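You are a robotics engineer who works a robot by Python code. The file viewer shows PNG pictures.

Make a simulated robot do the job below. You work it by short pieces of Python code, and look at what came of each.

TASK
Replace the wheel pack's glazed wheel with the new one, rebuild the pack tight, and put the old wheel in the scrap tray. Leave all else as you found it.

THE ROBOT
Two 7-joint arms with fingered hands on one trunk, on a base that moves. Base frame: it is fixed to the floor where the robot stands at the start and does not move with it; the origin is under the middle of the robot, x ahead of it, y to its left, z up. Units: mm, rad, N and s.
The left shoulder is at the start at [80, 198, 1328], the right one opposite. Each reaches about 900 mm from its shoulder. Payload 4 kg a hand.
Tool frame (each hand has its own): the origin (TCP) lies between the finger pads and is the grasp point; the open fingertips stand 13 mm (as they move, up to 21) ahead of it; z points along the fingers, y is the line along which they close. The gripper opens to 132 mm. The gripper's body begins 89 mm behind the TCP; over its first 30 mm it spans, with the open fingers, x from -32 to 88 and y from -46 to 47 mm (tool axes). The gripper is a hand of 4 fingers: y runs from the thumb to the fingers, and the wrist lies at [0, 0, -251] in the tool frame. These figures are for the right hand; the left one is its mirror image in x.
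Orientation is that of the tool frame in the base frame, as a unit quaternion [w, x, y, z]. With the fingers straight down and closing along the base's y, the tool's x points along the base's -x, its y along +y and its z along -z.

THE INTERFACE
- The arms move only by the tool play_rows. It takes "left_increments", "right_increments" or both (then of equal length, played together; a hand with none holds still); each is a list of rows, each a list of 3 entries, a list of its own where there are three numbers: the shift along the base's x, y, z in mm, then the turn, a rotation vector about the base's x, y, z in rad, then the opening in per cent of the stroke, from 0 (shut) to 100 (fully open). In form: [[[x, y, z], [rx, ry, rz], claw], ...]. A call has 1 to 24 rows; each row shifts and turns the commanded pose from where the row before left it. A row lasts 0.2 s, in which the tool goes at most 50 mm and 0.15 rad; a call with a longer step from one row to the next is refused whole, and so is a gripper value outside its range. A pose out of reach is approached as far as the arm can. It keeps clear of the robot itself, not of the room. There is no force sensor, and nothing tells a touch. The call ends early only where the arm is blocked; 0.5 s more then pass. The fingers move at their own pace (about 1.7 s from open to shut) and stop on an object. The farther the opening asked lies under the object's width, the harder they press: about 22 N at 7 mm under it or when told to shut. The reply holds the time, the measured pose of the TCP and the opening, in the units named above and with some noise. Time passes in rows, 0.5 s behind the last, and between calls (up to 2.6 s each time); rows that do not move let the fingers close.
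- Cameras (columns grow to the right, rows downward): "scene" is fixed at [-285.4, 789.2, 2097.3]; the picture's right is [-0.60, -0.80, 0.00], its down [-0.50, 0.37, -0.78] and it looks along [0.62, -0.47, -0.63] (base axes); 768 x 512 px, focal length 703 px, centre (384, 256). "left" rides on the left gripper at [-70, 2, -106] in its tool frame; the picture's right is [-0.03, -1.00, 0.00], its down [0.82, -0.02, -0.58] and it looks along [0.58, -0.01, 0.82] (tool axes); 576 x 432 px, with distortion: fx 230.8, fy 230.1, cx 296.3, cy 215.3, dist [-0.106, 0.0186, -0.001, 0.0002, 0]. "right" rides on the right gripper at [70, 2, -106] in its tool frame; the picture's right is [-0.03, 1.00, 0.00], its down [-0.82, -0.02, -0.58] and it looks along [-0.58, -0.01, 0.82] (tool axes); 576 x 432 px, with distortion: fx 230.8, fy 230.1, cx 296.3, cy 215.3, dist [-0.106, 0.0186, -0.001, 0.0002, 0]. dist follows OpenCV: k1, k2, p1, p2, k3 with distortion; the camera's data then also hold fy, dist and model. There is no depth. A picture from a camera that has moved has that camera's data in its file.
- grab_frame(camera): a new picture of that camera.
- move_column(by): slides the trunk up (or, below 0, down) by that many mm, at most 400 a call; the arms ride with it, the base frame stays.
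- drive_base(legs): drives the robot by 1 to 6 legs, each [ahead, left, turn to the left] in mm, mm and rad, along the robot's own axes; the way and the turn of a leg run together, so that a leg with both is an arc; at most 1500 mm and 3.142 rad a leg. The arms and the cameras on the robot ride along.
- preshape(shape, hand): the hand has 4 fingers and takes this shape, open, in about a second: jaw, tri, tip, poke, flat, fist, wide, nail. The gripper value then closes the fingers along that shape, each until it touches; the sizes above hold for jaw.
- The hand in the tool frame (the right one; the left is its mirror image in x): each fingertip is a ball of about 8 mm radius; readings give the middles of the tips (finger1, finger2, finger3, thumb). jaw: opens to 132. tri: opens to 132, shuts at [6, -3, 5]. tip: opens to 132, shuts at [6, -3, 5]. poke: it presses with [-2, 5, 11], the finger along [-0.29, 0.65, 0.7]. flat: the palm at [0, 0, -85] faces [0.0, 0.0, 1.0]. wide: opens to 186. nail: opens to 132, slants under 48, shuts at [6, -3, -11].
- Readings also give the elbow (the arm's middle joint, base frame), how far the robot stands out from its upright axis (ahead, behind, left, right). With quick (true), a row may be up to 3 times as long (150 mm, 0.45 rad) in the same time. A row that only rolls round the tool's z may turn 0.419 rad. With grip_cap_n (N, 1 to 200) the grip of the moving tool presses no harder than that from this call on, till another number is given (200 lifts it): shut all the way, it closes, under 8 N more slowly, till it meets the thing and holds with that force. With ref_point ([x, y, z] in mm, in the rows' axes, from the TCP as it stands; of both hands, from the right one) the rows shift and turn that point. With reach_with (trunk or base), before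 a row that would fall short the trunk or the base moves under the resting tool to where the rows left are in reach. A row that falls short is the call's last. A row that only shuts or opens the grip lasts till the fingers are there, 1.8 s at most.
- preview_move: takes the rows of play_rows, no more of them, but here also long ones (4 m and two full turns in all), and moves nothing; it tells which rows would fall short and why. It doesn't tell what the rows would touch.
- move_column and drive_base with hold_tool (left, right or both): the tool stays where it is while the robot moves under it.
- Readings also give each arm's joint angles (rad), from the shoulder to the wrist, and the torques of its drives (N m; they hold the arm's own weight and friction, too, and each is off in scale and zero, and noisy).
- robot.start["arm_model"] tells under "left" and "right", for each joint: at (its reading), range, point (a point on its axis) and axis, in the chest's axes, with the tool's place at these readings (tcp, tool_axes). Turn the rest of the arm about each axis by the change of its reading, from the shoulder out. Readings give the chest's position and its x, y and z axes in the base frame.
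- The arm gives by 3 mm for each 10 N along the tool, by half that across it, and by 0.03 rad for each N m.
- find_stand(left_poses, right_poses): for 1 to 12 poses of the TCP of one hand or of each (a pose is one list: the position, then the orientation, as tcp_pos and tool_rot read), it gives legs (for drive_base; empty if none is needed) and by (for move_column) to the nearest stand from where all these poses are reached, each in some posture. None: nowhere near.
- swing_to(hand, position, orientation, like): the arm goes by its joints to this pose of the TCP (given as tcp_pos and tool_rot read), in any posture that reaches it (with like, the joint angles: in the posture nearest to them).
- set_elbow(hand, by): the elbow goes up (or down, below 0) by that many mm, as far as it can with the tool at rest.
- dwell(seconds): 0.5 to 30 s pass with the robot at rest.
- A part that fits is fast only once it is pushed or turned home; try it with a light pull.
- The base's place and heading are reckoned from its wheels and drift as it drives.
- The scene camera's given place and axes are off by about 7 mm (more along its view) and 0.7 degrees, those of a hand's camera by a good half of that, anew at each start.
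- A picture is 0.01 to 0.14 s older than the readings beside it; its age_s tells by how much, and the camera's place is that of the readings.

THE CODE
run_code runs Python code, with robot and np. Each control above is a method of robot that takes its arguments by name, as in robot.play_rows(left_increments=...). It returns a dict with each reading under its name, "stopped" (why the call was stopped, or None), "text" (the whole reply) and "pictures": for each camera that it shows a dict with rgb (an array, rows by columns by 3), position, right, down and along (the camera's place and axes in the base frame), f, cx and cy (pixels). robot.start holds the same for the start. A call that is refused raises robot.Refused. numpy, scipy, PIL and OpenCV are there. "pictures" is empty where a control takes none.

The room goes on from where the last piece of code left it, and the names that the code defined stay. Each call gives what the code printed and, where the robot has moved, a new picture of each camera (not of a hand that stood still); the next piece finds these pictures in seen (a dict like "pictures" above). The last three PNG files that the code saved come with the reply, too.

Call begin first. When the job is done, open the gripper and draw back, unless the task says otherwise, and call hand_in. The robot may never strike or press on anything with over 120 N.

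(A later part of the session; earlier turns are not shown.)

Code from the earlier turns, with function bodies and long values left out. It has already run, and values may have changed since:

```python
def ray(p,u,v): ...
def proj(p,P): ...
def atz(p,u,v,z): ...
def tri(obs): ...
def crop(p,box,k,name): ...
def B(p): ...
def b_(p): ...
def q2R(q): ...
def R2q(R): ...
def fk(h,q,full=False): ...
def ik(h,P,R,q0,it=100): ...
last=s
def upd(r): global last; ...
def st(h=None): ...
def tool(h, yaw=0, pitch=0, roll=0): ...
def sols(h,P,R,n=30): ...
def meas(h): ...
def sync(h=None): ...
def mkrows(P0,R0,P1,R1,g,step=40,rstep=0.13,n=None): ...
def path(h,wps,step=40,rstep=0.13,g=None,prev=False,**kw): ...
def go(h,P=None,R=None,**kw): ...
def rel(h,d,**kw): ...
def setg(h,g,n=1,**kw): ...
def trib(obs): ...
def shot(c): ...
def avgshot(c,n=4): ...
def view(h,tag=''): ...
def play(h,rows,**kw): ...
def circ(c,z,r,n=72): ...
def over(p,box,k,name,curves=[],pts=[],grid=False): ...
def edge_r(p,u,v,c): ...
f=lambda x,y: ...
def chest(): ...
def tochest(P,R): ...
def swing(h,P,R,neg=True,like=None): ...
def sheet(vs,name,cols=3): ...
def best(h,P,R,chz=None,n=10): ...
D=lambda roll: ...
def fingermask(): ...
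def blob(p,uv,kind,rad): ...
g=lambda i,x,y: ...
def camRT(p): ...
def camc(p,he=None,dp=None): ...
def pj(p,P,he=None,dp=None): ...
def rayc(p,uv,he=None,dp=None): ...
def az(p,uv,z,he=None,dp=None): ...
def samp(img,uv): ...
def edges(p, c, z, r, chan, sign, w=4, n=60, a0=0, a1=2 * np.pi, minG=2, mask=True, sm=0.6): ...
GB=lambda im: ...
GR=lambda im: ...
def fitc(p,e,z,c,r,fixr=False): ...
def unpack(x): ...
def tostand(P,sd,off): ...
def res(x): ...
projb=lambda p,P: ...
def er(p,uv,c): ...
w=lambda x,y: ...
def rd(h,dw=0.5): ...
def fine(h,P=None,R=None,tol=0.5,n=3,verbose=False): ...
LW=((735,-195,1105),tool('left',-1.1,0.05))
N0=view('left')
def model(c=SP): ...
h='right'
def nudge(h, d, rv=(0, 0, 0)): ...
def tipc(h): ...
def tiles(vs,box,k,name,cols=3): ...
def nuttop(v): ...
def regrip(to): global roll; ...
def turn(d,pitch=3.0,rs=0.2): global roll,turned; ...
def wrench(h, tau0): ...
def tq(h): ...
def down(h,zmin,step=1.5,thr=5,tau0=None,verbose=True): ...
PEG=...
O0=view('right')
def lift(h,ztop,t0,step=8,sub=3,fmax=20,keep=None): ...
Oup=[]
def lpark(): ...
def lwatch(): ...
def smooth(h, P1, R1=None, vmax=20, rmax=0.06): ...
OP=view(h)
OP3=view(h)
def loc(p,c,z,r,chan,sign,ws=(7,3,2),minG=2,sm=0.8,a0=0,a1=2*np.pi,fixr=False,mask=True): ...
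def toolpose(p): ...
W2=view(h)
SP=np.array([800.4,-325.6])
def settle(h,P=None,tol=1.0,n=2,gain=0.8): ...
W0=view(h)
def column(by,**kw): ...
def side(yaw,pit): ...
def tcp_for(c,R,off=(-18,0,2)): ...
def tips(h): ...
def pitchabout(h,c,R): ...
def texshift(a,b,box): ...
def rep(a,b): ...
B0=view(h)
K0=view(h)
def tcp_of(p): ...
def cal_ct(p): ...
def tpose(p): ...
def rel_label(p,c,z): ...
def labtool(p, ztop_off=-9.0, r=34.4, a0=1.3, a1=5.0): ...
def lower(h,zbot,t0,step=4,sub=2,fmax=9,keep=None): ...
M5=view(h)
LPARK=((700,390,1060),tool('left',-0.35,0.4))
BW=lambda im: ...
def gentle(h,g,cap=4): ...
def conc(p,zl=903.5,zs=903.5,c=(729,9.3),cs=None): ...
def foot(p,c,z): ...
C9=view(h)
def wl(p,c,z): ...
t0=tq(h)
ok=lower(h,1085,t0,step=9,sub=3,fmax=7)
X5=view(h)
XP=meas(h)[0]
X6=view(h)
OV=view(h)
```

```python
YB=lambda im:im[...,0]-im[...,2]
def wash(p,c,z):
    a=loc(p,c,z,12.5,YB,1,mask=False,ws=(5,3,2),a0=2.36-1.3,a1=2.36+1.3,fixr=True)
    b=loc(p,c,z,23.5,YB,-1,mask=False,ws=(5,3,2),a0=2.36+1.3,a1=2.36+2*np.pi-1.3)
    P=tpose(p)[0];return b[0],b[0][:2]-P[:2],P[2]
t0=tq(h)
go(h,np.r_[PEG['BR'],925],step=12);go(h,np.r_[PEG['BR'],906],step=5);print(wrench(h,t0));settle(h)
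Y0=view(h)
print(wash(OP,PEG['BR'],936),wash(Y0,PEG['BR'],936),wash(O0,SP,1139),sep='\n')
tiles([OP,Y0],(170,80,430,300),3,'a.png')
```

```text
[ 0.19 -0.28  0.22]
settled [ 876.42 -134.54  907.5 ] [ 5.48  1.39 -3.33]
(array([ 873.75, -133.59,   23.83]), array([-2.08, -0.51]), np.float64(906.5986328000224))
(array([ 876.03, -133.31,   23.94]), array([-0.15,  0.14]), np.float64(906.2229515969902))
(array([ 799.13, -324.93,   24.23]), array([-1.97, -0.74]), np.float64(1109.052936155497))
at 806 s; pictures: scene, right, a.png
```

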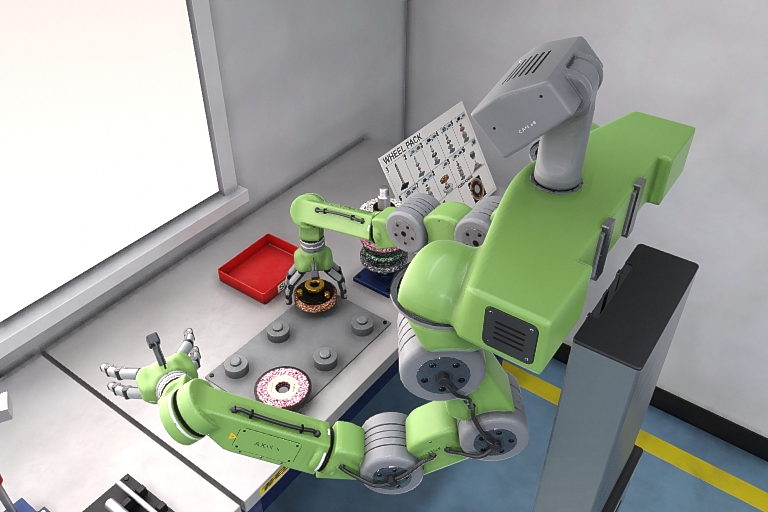

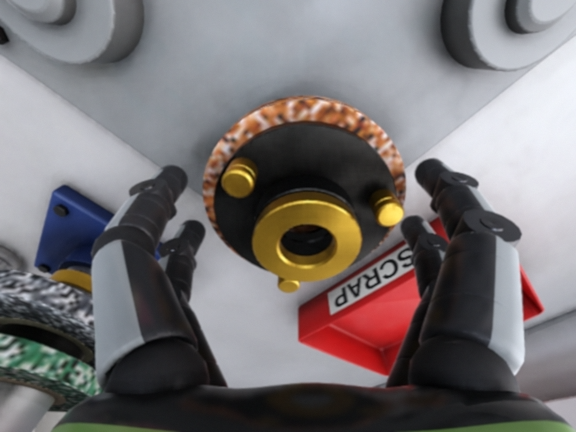

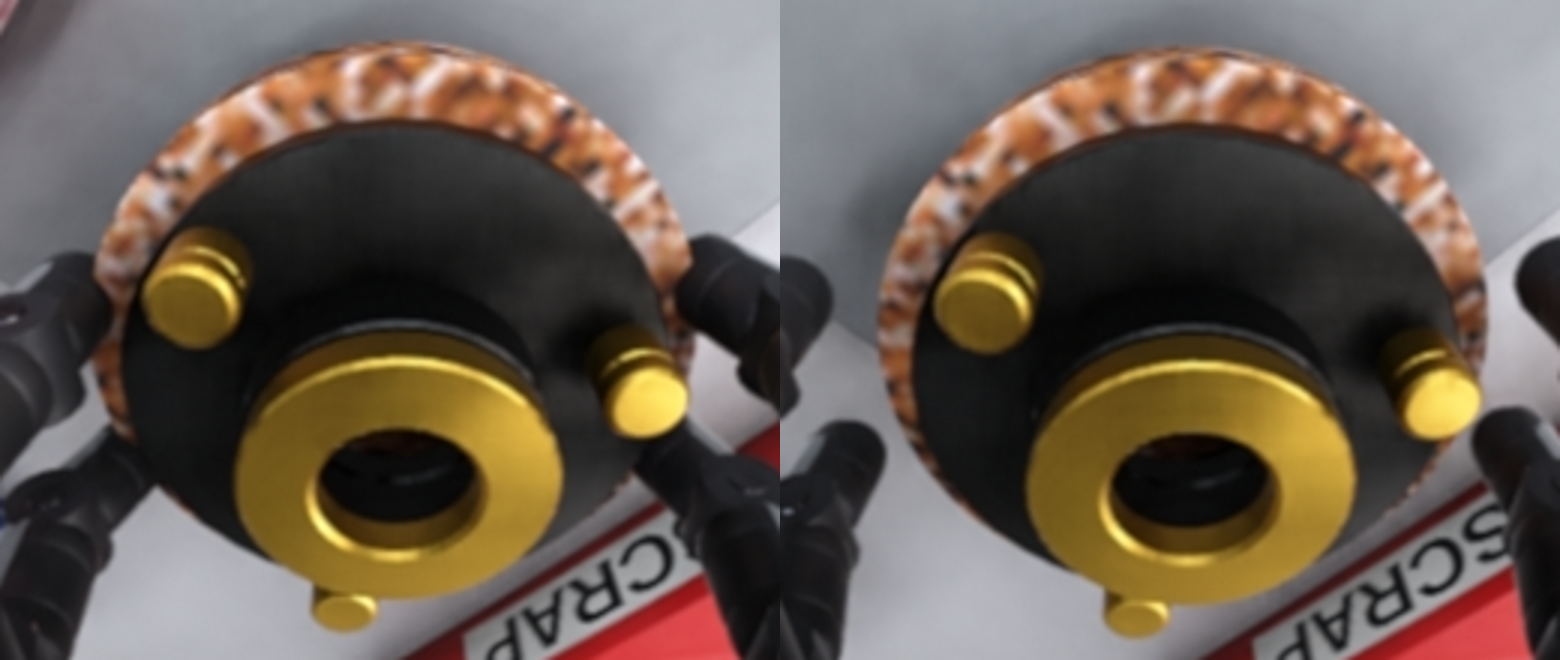

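```python
nudge(h,[1.4,0.6,-0.5]);rd(h);setg(h,84)
gentle(h,60);print(tipc(h));Y1=view(h);print(wash(Y1,PEG['BR'],936))
t0=tq(h);lift(h,922,t0,step=8)
smooth(h,np.r_[PEG['BR'],1060]);smooth(h,(860,-160,1192));smooth(h,(802.3,-324.5,1192));settle(h)
Y2=view(h)
tiles([Y1,Y2,Oup[-1]],(180,40,420,300),2.4,'a.png')
```

```text
grip 100.9 97.2 time 3.8
centre in tool [3.16 0.12] R 59.6 -> bench [ 875.66 -132.44  906.12]
(array([ 874.31, -132.16,   23.92]), array([-2.24,  0.64]), np.float64(906.4254288515267))
914.0 [ 878.36 -136.07  912.6 ] F [-1.15 -0.13 -8.91] tilt [ 5.48  1.39 -3.33]
922.0 [ 878.61 -133.85  921.8 ] F [-1.02 -0.41 -8.68] tilt [ 5.48  1.39 -3.33]
settled [ 802.76 -324.34 1191.3 ] [-1.39  5.48 -5.27]
at 827 s; pictures: scene, right, a.png
```

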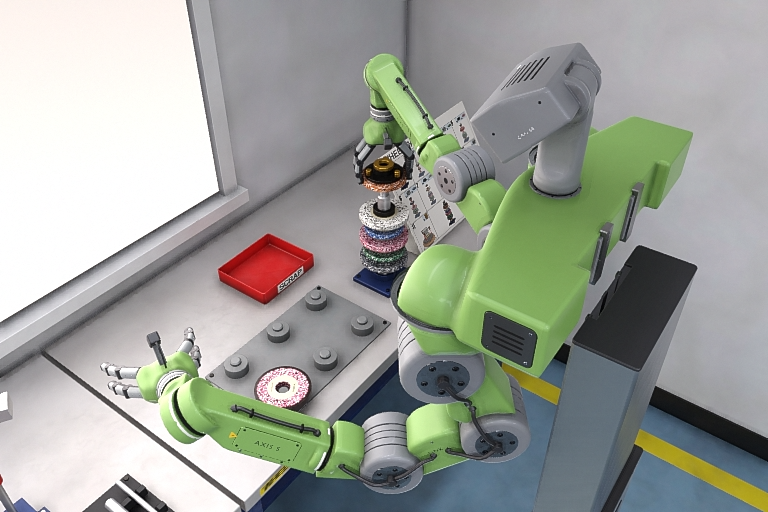

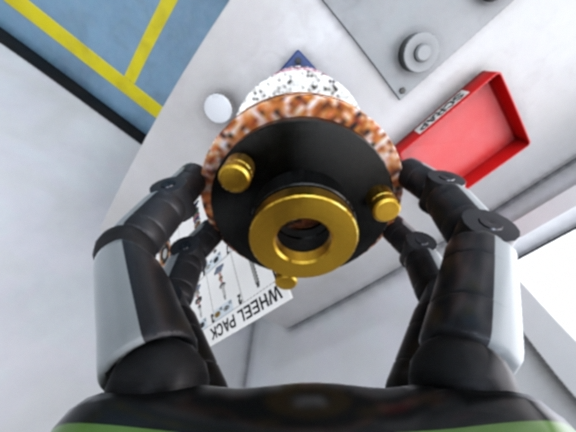

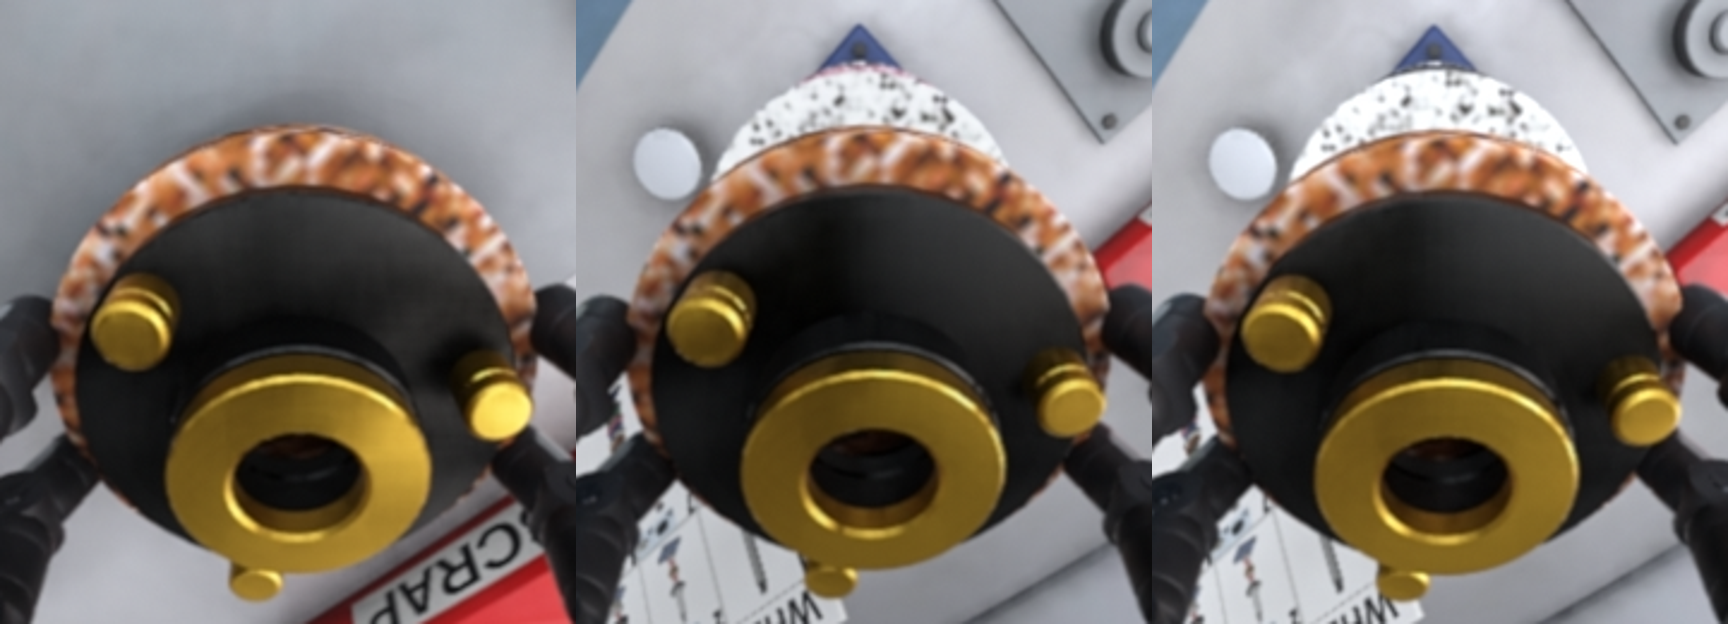

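```python
lwatch();settle('left');settle(h,P=(803,-325.2,1192))
Ya=view('left')
go(h,(803,-325.2,1176),step=5);t0=tq(h);rd(h);Yb=view('left');Ybr=view(h)
ok=lower(h,1152,t0,step=6,fmax=4);rd(h);Yc=view('left');Ycr=view(h)
tiles([Yb,Yc],(215,0,385,170),4.8,'a.png')
print([tpose(p)[0] for p in [Oup[5],Ybr,Oup[3],Ycr]])
tiles([Oup[5],Ybr,Oup[3],Ycr],(190,30,420,290),2.4,'b.png',cols=2)
```

```text
STOPPED stopped in row 5 (left hand): the arm was blocked (arm near the robot's body); the commanded pose is now the measured one
["stopped in row 5 (left hand): the arm was blocked (arm near the robot's body); the commanded pose is now the measured one"]
left pos(bench) [ 763.64  298.41 1168.4 ] x [-0.31  0.17 -0.93] z [ 0.83 -0.43 -0.36] w 132.0 q [ 0.49 -0.73  1.35  1.37  1.4  -1.47  1.06] elbow [ 294.28  268.65 1166.5 ]
t 828.1 base [179.3, 117.4, 0.309] chest [ 207.88   59.2  1406.9 ] [-817.0, 23.0]
Traceback (most recent call last):
  File "code105", line 2, in <module>
    lwatch();settle('left');settle(h,P=(803,-325.2,1192))
    ~~~~~~^^
  File "code48", line 4, in lwatch
    def lwatch(): path('left',[((730,150,1150),tool('left',-0.7,0.3)),((730,-60,1130),tool('left',-1.0,0.15)),LW],step=30)
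                  ~~~~^^^^^^^^^^^^^^^^^^^^^^^^^^^^^^^^^^^^^^^^^^^^^^^^^^^^^^^^^^^^^^^^^^^^^^^^^^^^^^^^^^^^^^^^^^^^^^^^^^^^
  File "code6", line 27, in path
    ok=play(h,rows,**kw)
  File "code16", line 6, in play
    print([l for l in r['text'].split('\n') if 'short' in l or 'stop' in l or 'block' in l]);sync(h);st(h);raise RuntimeError('move fell short')
                                                                                                           ^^^^^^^^^^^^^^^^^^^^^^^^^^^^^^^^^^^^^
RuntimeError: move fell short
at 828 s; pictures: scene, left
```

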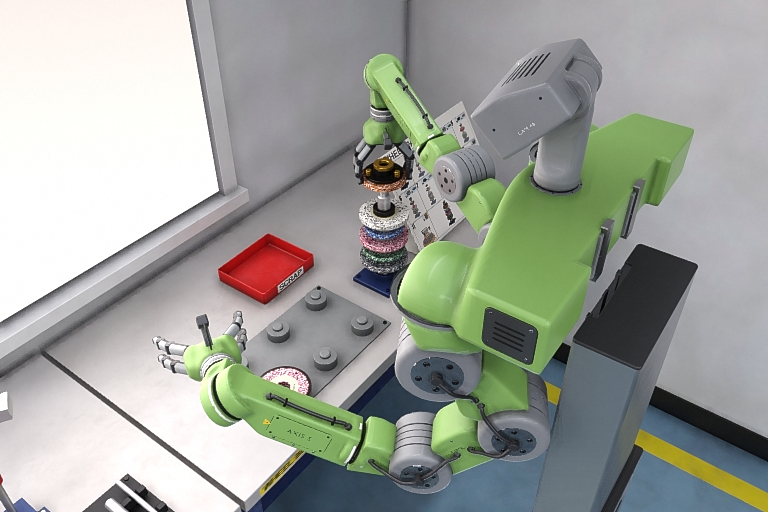

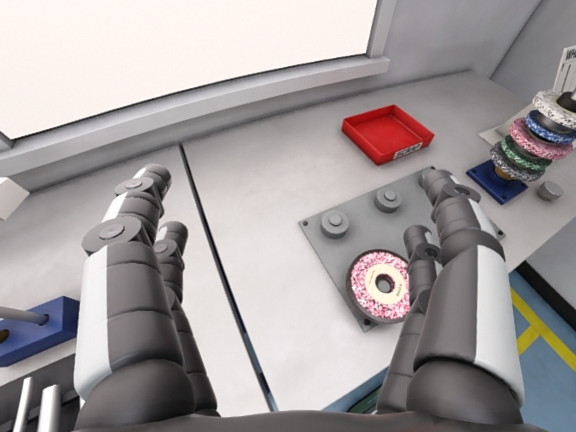

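```python
import inspect
print(LW[0], LPARK[0])
print(last['left_joint angles'] if 'left_joint angles' in last else last.keys())
print(last['text'])
Rw=LW[1]
r=path('left',[((830,200,1130),None),((800,30,1110),tool('left',-0.8,0.15)),((760,-100,1105),Rw),(LW[0],Rw)],prev=True)
```

```text
(735, -195, 1105) (700, 390, 1060)
[0.487, -0.726, 1.351, 1.368, 1.395, -1.47, 1.058]
time_s: 828.1
left_tcp_pos: [644.4, 506.9, 1168.4]
left_tool_rot: [0.565, 0.078, 0.82, -0.052]
left_grip_width: 132.0
left_shape: jaw
left_fingertips: [[-17.9, 74.4, 6.0], [17.6, 74.4, 5.9], [18.6, -74.2, 6.4], [-18.5, -73.6, 5.3]]
left_joint angles: [0.487, -0.726, 1.351, 1.368, 1.395, -1.47, 1.058]
left_joint torques: [-0.51, 5.28, 13.06, 7.5, 0.82, 0.72, 0.04]
left_elbow: [203.8, 342.4, 1166.5]
right_tcp_pos: [862.5, -77.7, 1191.0]
right_tool_rot: [-0.002, 0.244, 0.97, -0.002]
right_grip_width: 97.1
right_shape: jaw
right_fingertips: [[18.2, 56.8, 6.1], [-17.9, 56.1, 6.2], [-17.7, -55.7, 5.9], [19.4, -57.5, 5.0]]
right_joint angles: [0.365, 0.637, 1.145, 0.246, 1.192, -2.752, 0.059]
right_joint torques: [0.74, 22.77, 15.59, 7.99, -0.03, -0.07, -0.03]
right_elbow: [571.0, -59.7, 1343.8]
left joints allow a turn about the tool's z of: [4.363, 0.0]
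trunk travel left (down, up): [-817.0, 23.0]
robot x, y, heading: [179.3, 117.4, 0.309]
stands out: [666.0, 275.0, 400.0, 465.0]
chest position: [181.8, 116.9, 1406.9]
chest axes: [[0.9524, 0.3049, -0.0036], [-0.3049, 0.9524, 0.0009], [0.0037, 0.0002, 1.0]]
stopped in row 5 (left hand): the arm was blocked (arm near the robot's body); the commanded pose is now the measured one
every row is in reach
left fingertips at the last pose, as now bent (base frame): [[817.0, 73.0, 1123.0], [815.0, 74.0, 1087.0], [708.0, -28.0, 1087.0], [709.0, -28.0, 1123.0]]
at 828 s; pictures: scene
```

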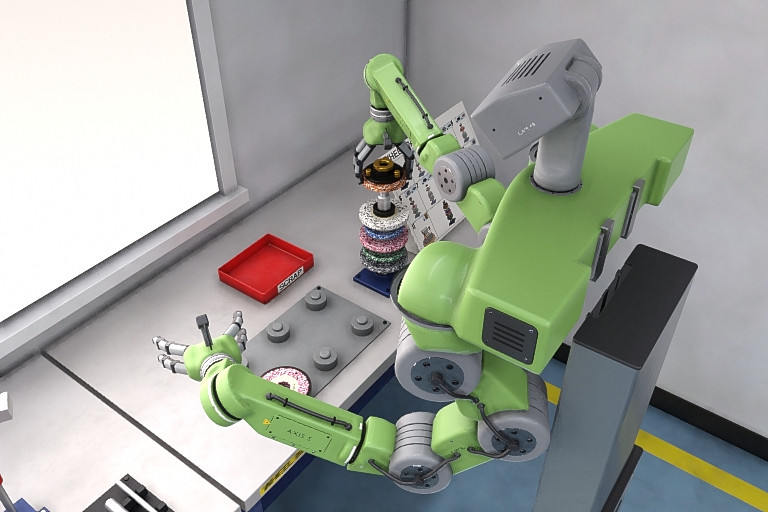

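```python
Rw=LW[1]
try:
    path('left',[((830,200,1130),None),((800,30,1110),tool('left',-0.8,0.15)),((750,-100,1105),Rw)],step=30)
    print(meas('left')[0], last['left_joint angles'])
    path('left',[(LW[0],Rw)],step=20)
    print(meas('left')[0], last['left_joint angles'])
except RuntimeError as e:
    print(e); print(last['text'])
print(meas('right')[0])
```

```text
[ 747.04  -98.4  1105.3 ] [-0.379, -0.293, 0.813, 1.15, 1.627, -0.873, 0.419]
[ 732.82 -193.67 1106.3 ] [-0.611, -0.166, 0.777, 1.044, 1.489, -0.602, 0.396]
[ 802.74 -324.75 1191.2 ]
at 834 s; pictures: scene, left
```

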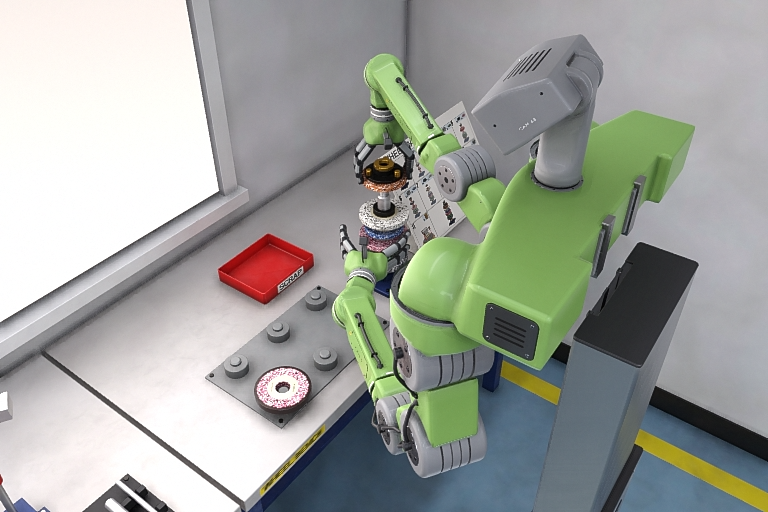

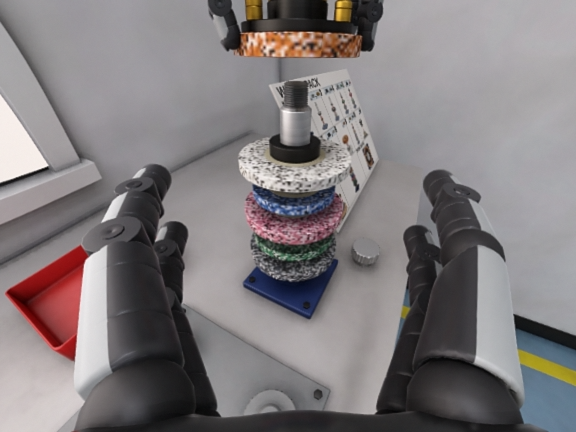

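```python
a=view('right'); l=view('left')
print([ (round(p['tcp'][0][2]), np.round(p['tcp'][0][:2],1)) for p in Oup], O0['tcp'][0])
from PIL import Image
im=np.hstack([Oup[-1]['rgb'],a['rgb']]); Image.fromarray(im.astype(np.uint8)).resize((im.shape[1]*3//2,im.shape[0]*3//2),Image.LANCZOS).save('a.png')
Image.fromarray(l['rgb'][0:200,190:410].astype(np.uint8)).resize((880,800),Image.LANCZOS).save('b.png')
```

```text
[(1124, array([ 802.5, -327.5])), (1135, array([ 802.3, -327. ])), (1145, array([ 804.5, -325.4])), (1158, array([ 801. , -326.5])), (1169, array([ 802.1, -327.1])), (1180, array([ 802.1, -325.4])), (1190, array([ 802.6, -325.2])), (1193, array([ 801.5, -325.2]))] [ 800.85 -326.48 1110.  ]
at 834 s; pictures: a.png, b.png
```

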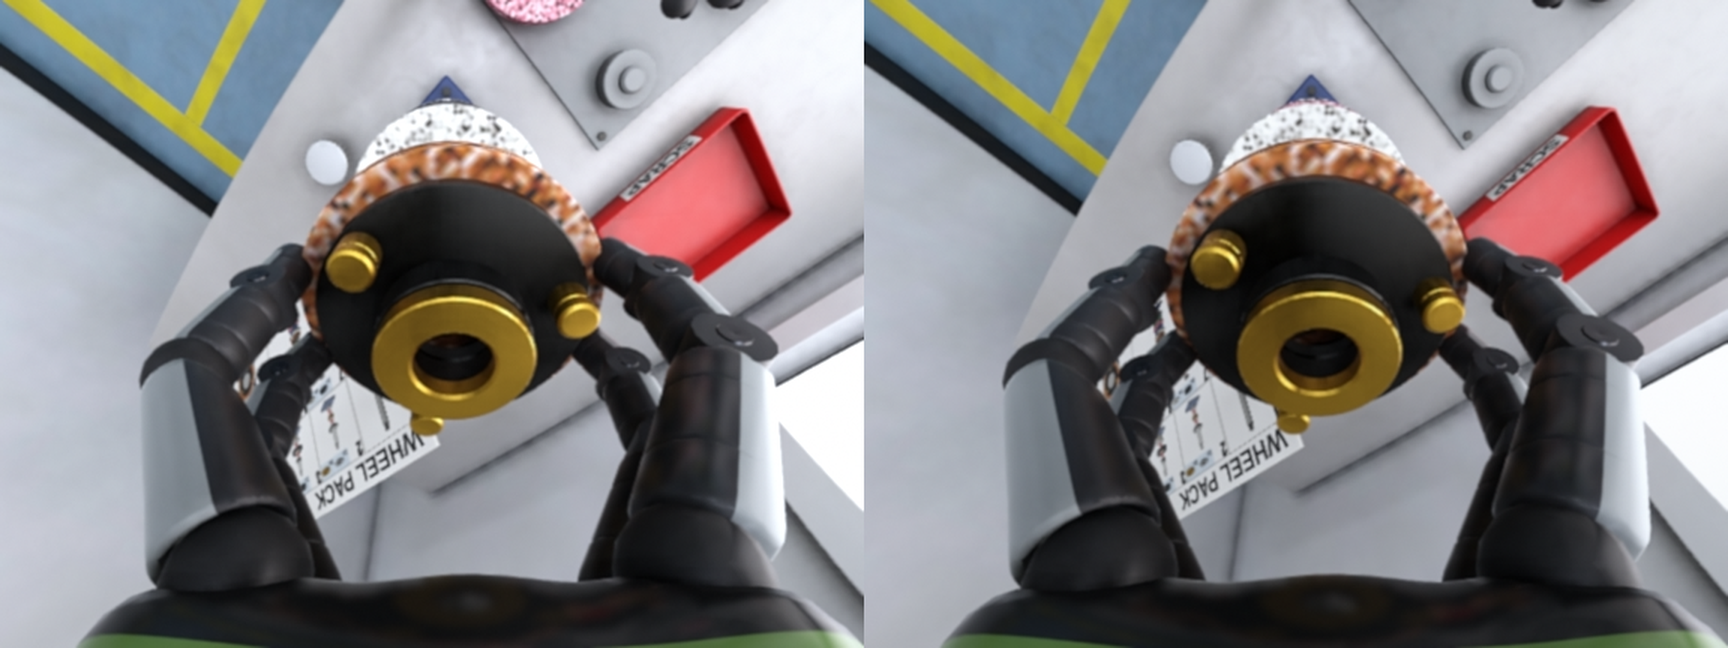

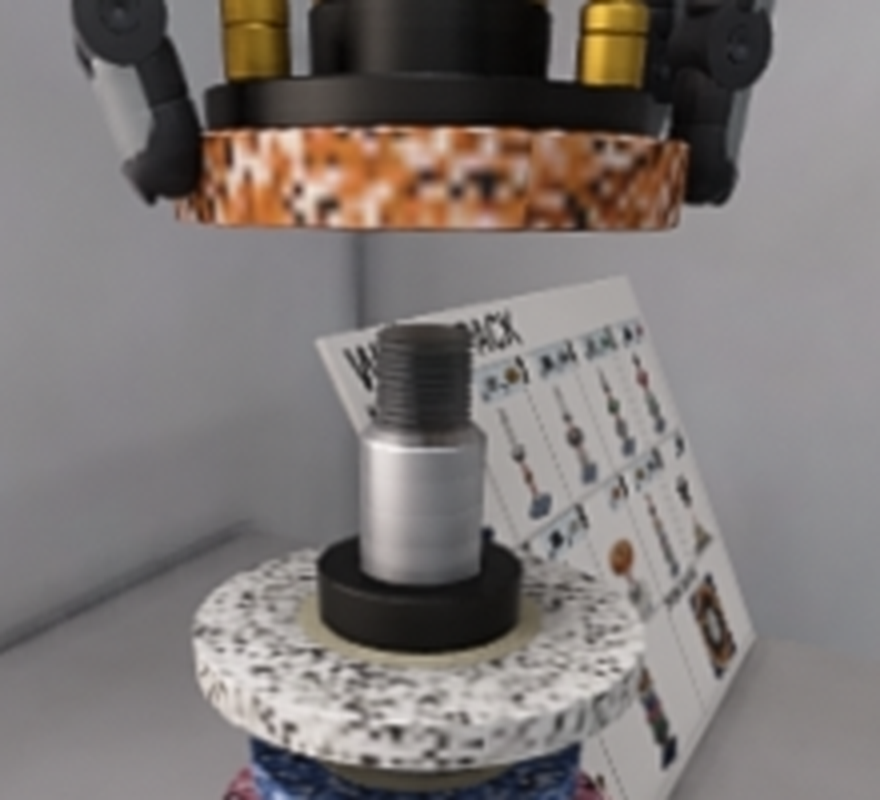

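```python
h='right'
smooth(h,(802.5,-325.3,1174))
settle(h,(802.5,-325.6,1174),tol=1.0,n=2)
rel(h,[0,0,-2],step=2);t0=tq(h)
Odn=[]
ok=lower(h,1134,t0,step=4,sub=2,fmax=9)
print(ok)
a=view('right'); l=view('left')
im=np.hstack([Oup[1]['rgb'],a['rgb']]); Image.fromarray(im.astype(np.uint8)).resize((im.shape[1]*3//2,im.shape[0]*3//2),Image.LANCZOS).save('a.png')
crop(l,(190,0,410,200),4,'b.png')
```

```text
settled [ 802.68 -324.94 1173.9 ] [-2.05 -3.44  6.85]
1168.0 [ 802.81 -325.19 1167.  ] F [-0.55  0.48 -0.25]
1164.0 [ 802.65 -326.4  1163.1 ] F [ 0.08  0.17 -0.11]
1160.0 [ 802.25 -325.34 1159.6 ] F [ 0.36 -0.23 -0.2 ]
1156.0 [ 801.14 -325.53 1157.9 ] F [-0.33  0.3  -0.21]
1152.0 [ 801.9 -324.4 1152.4] F [ 0.62 -0.12 -0.27]
1148.0 [ 802.58 -324.92 1148.6 ] F [-0.46  0.49  0.18]
1144.0 [ 802.42 -325.81 1145.3 ] F [ 1.58 -0.45 -0.56]
1140.0 [ 802.44 -325.39 1142.6 ] F [ 4.82 -0.49  6.19]
1136.0 [ 802.44 -325.39 1136.4 ] F [ 2.45 -0.11  1.12]
1134.0 [ 802.77 -324.97 1134.7 ] F [ 2.87 -0.85  1.4 ]
True
at 849 s; pictures: scene, right, a.png, b.png
```

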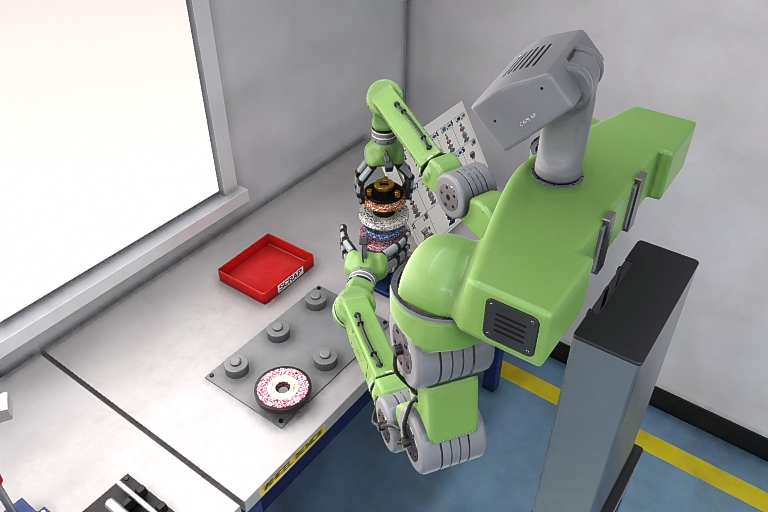

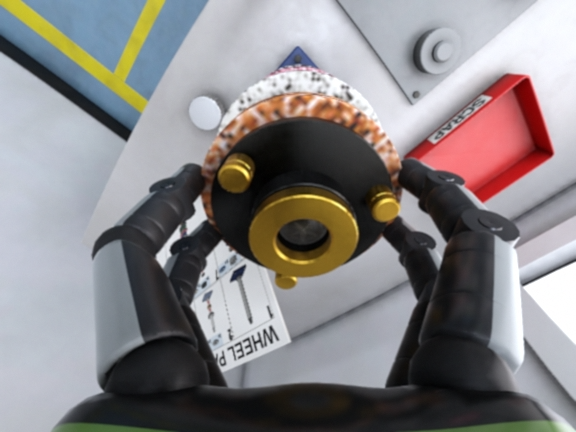

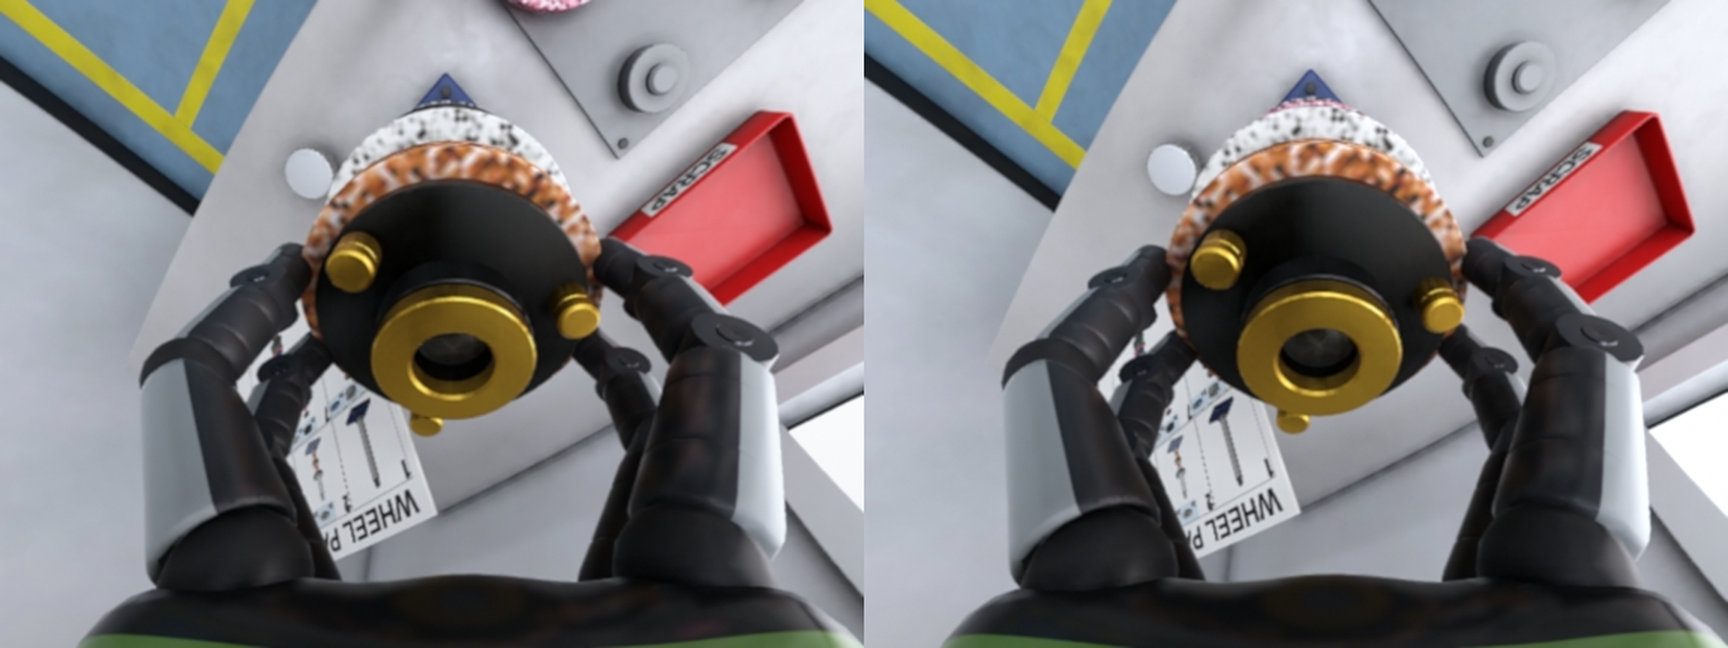

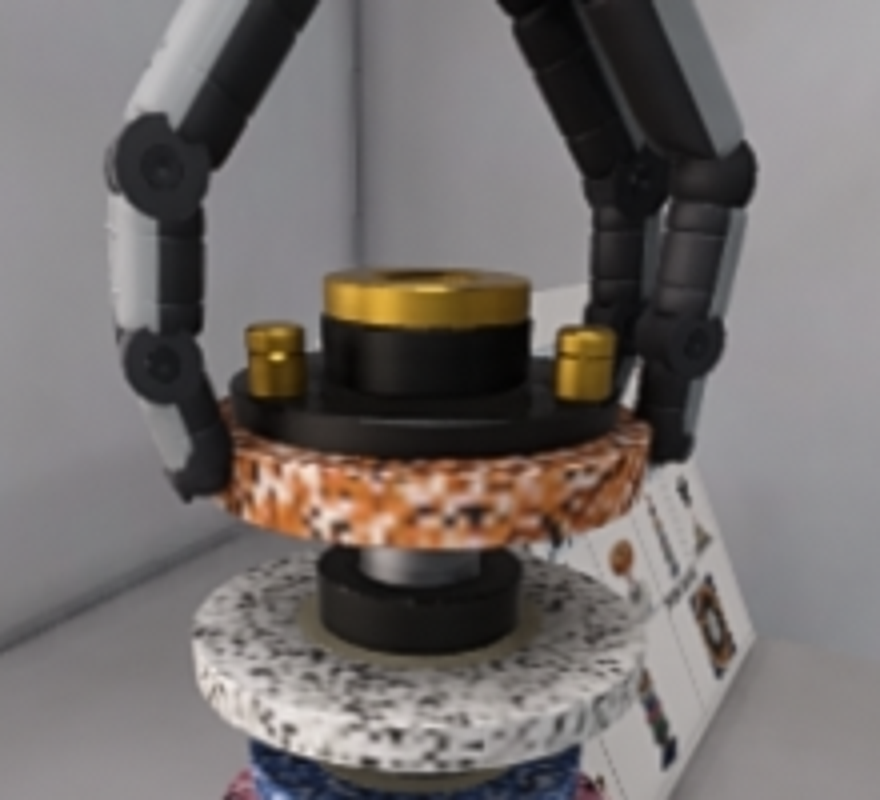

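```python
nudge(h,[0.5,0,0])
Ls=[]
for z in [1131,1128,1125,1122]:
    ok=lower(h,z,t0,step=3,sub=1.5,fmax=9)
    Ls.append(view('left'))
    if not ok: break
a=view('right')
tiles(Ls,(220,60,380,180),4,'b.png',cols=2)
crop(a,(180,80,420,300),4,'a.png')
```

```text
1131.0 [ 802.49 -325.2  1130.9 ] F [ 2.82 -0.47  1.53]
1128.0 [ 803.06 -326.1  1128.7 ] F [ 3.33 -3.07  1.59]
1125.0 [ 803.53 -325.93 1125.4 ] F [ 1.74 -1.71  0.1 ]
1122.0 [ 803.56 -325.84 1122.  ] F [ 1.28 -0.87  0.4 ]
at 853 s; pictures: scene, right, b.png, a.png
```

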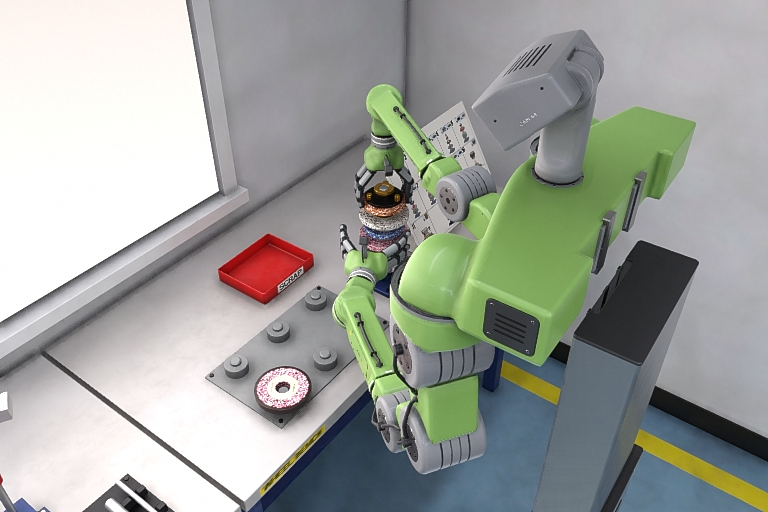

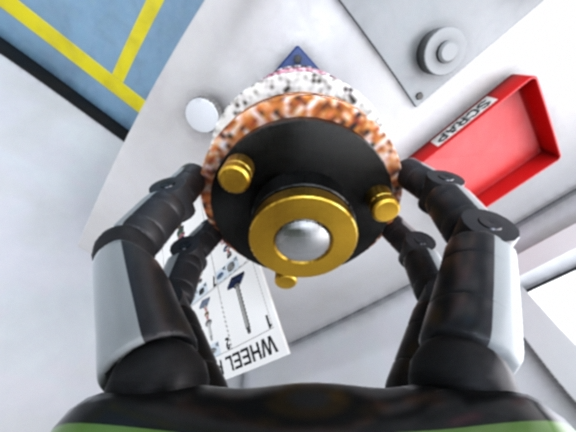

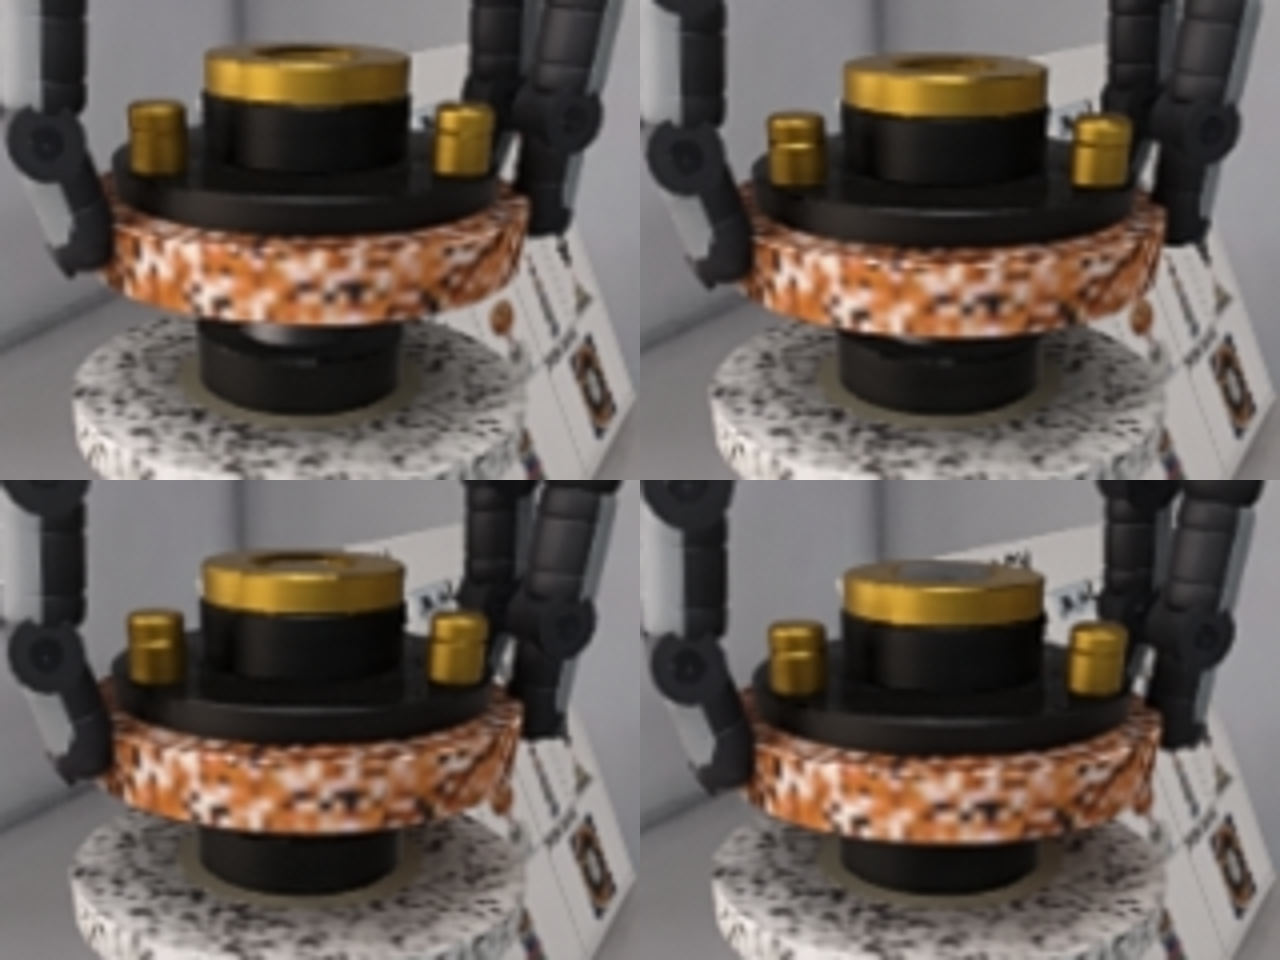

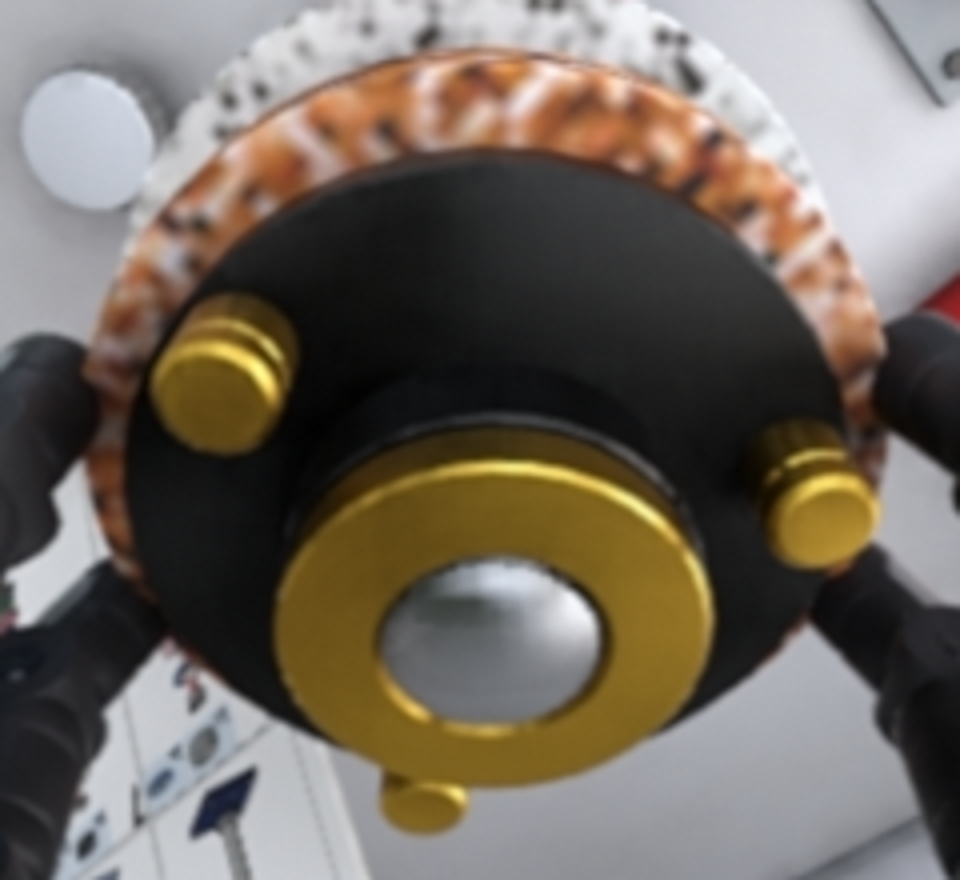

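```python
ok=lower(h,1116,t0,step=3,sub=1.5,fmax=9)
hit=down(h,1106,step=1.5,thr=6,tau0=t0)
print(hit)
a=view('right');l=view('left')
im=np.hstack([O0['rgb'],a['rgb']]); Image.fromarray(im.astype(np.uint8)).resize((im.shape[1]*3//2,im.shape[0]*3//2),Image.LANCZOS).save('a.png')
tiles([N0,l],(200,40,400,260),4,'b.png',cols=2)
```

```text
1119.0 [ 803.19 -325.31 1118.9 ] F [ 1.94 -1.49 -0.02]
1116.0 [ 804.01 -326.08 1116.1 ] F [ 1.68 -0.62  0.69]
cmd z 1113.0 [ 802.98 -324.62 1114.2 ] F [ 2.79 -0.79  0.96]
cmd z 1111.5 [ 802.81 -326.24 1112.2 ] F [ 4.38 -0.59  1.3 ]
cmd z 1110.0 [ 802.84 -326.14 1112.1 ] F [ 4.55 -1.07  1.37]
cmd z 1108.5 [ 802.84 -326.14 1112.  ] F [ 2.99 -0.8   4.33]
cmd z 1107.0 [ 802.93 -326.17 1111.7 ] F [2.12 0.33 8.95]
True
at 859 s; pictures: scene, right, a.png, b.png
```

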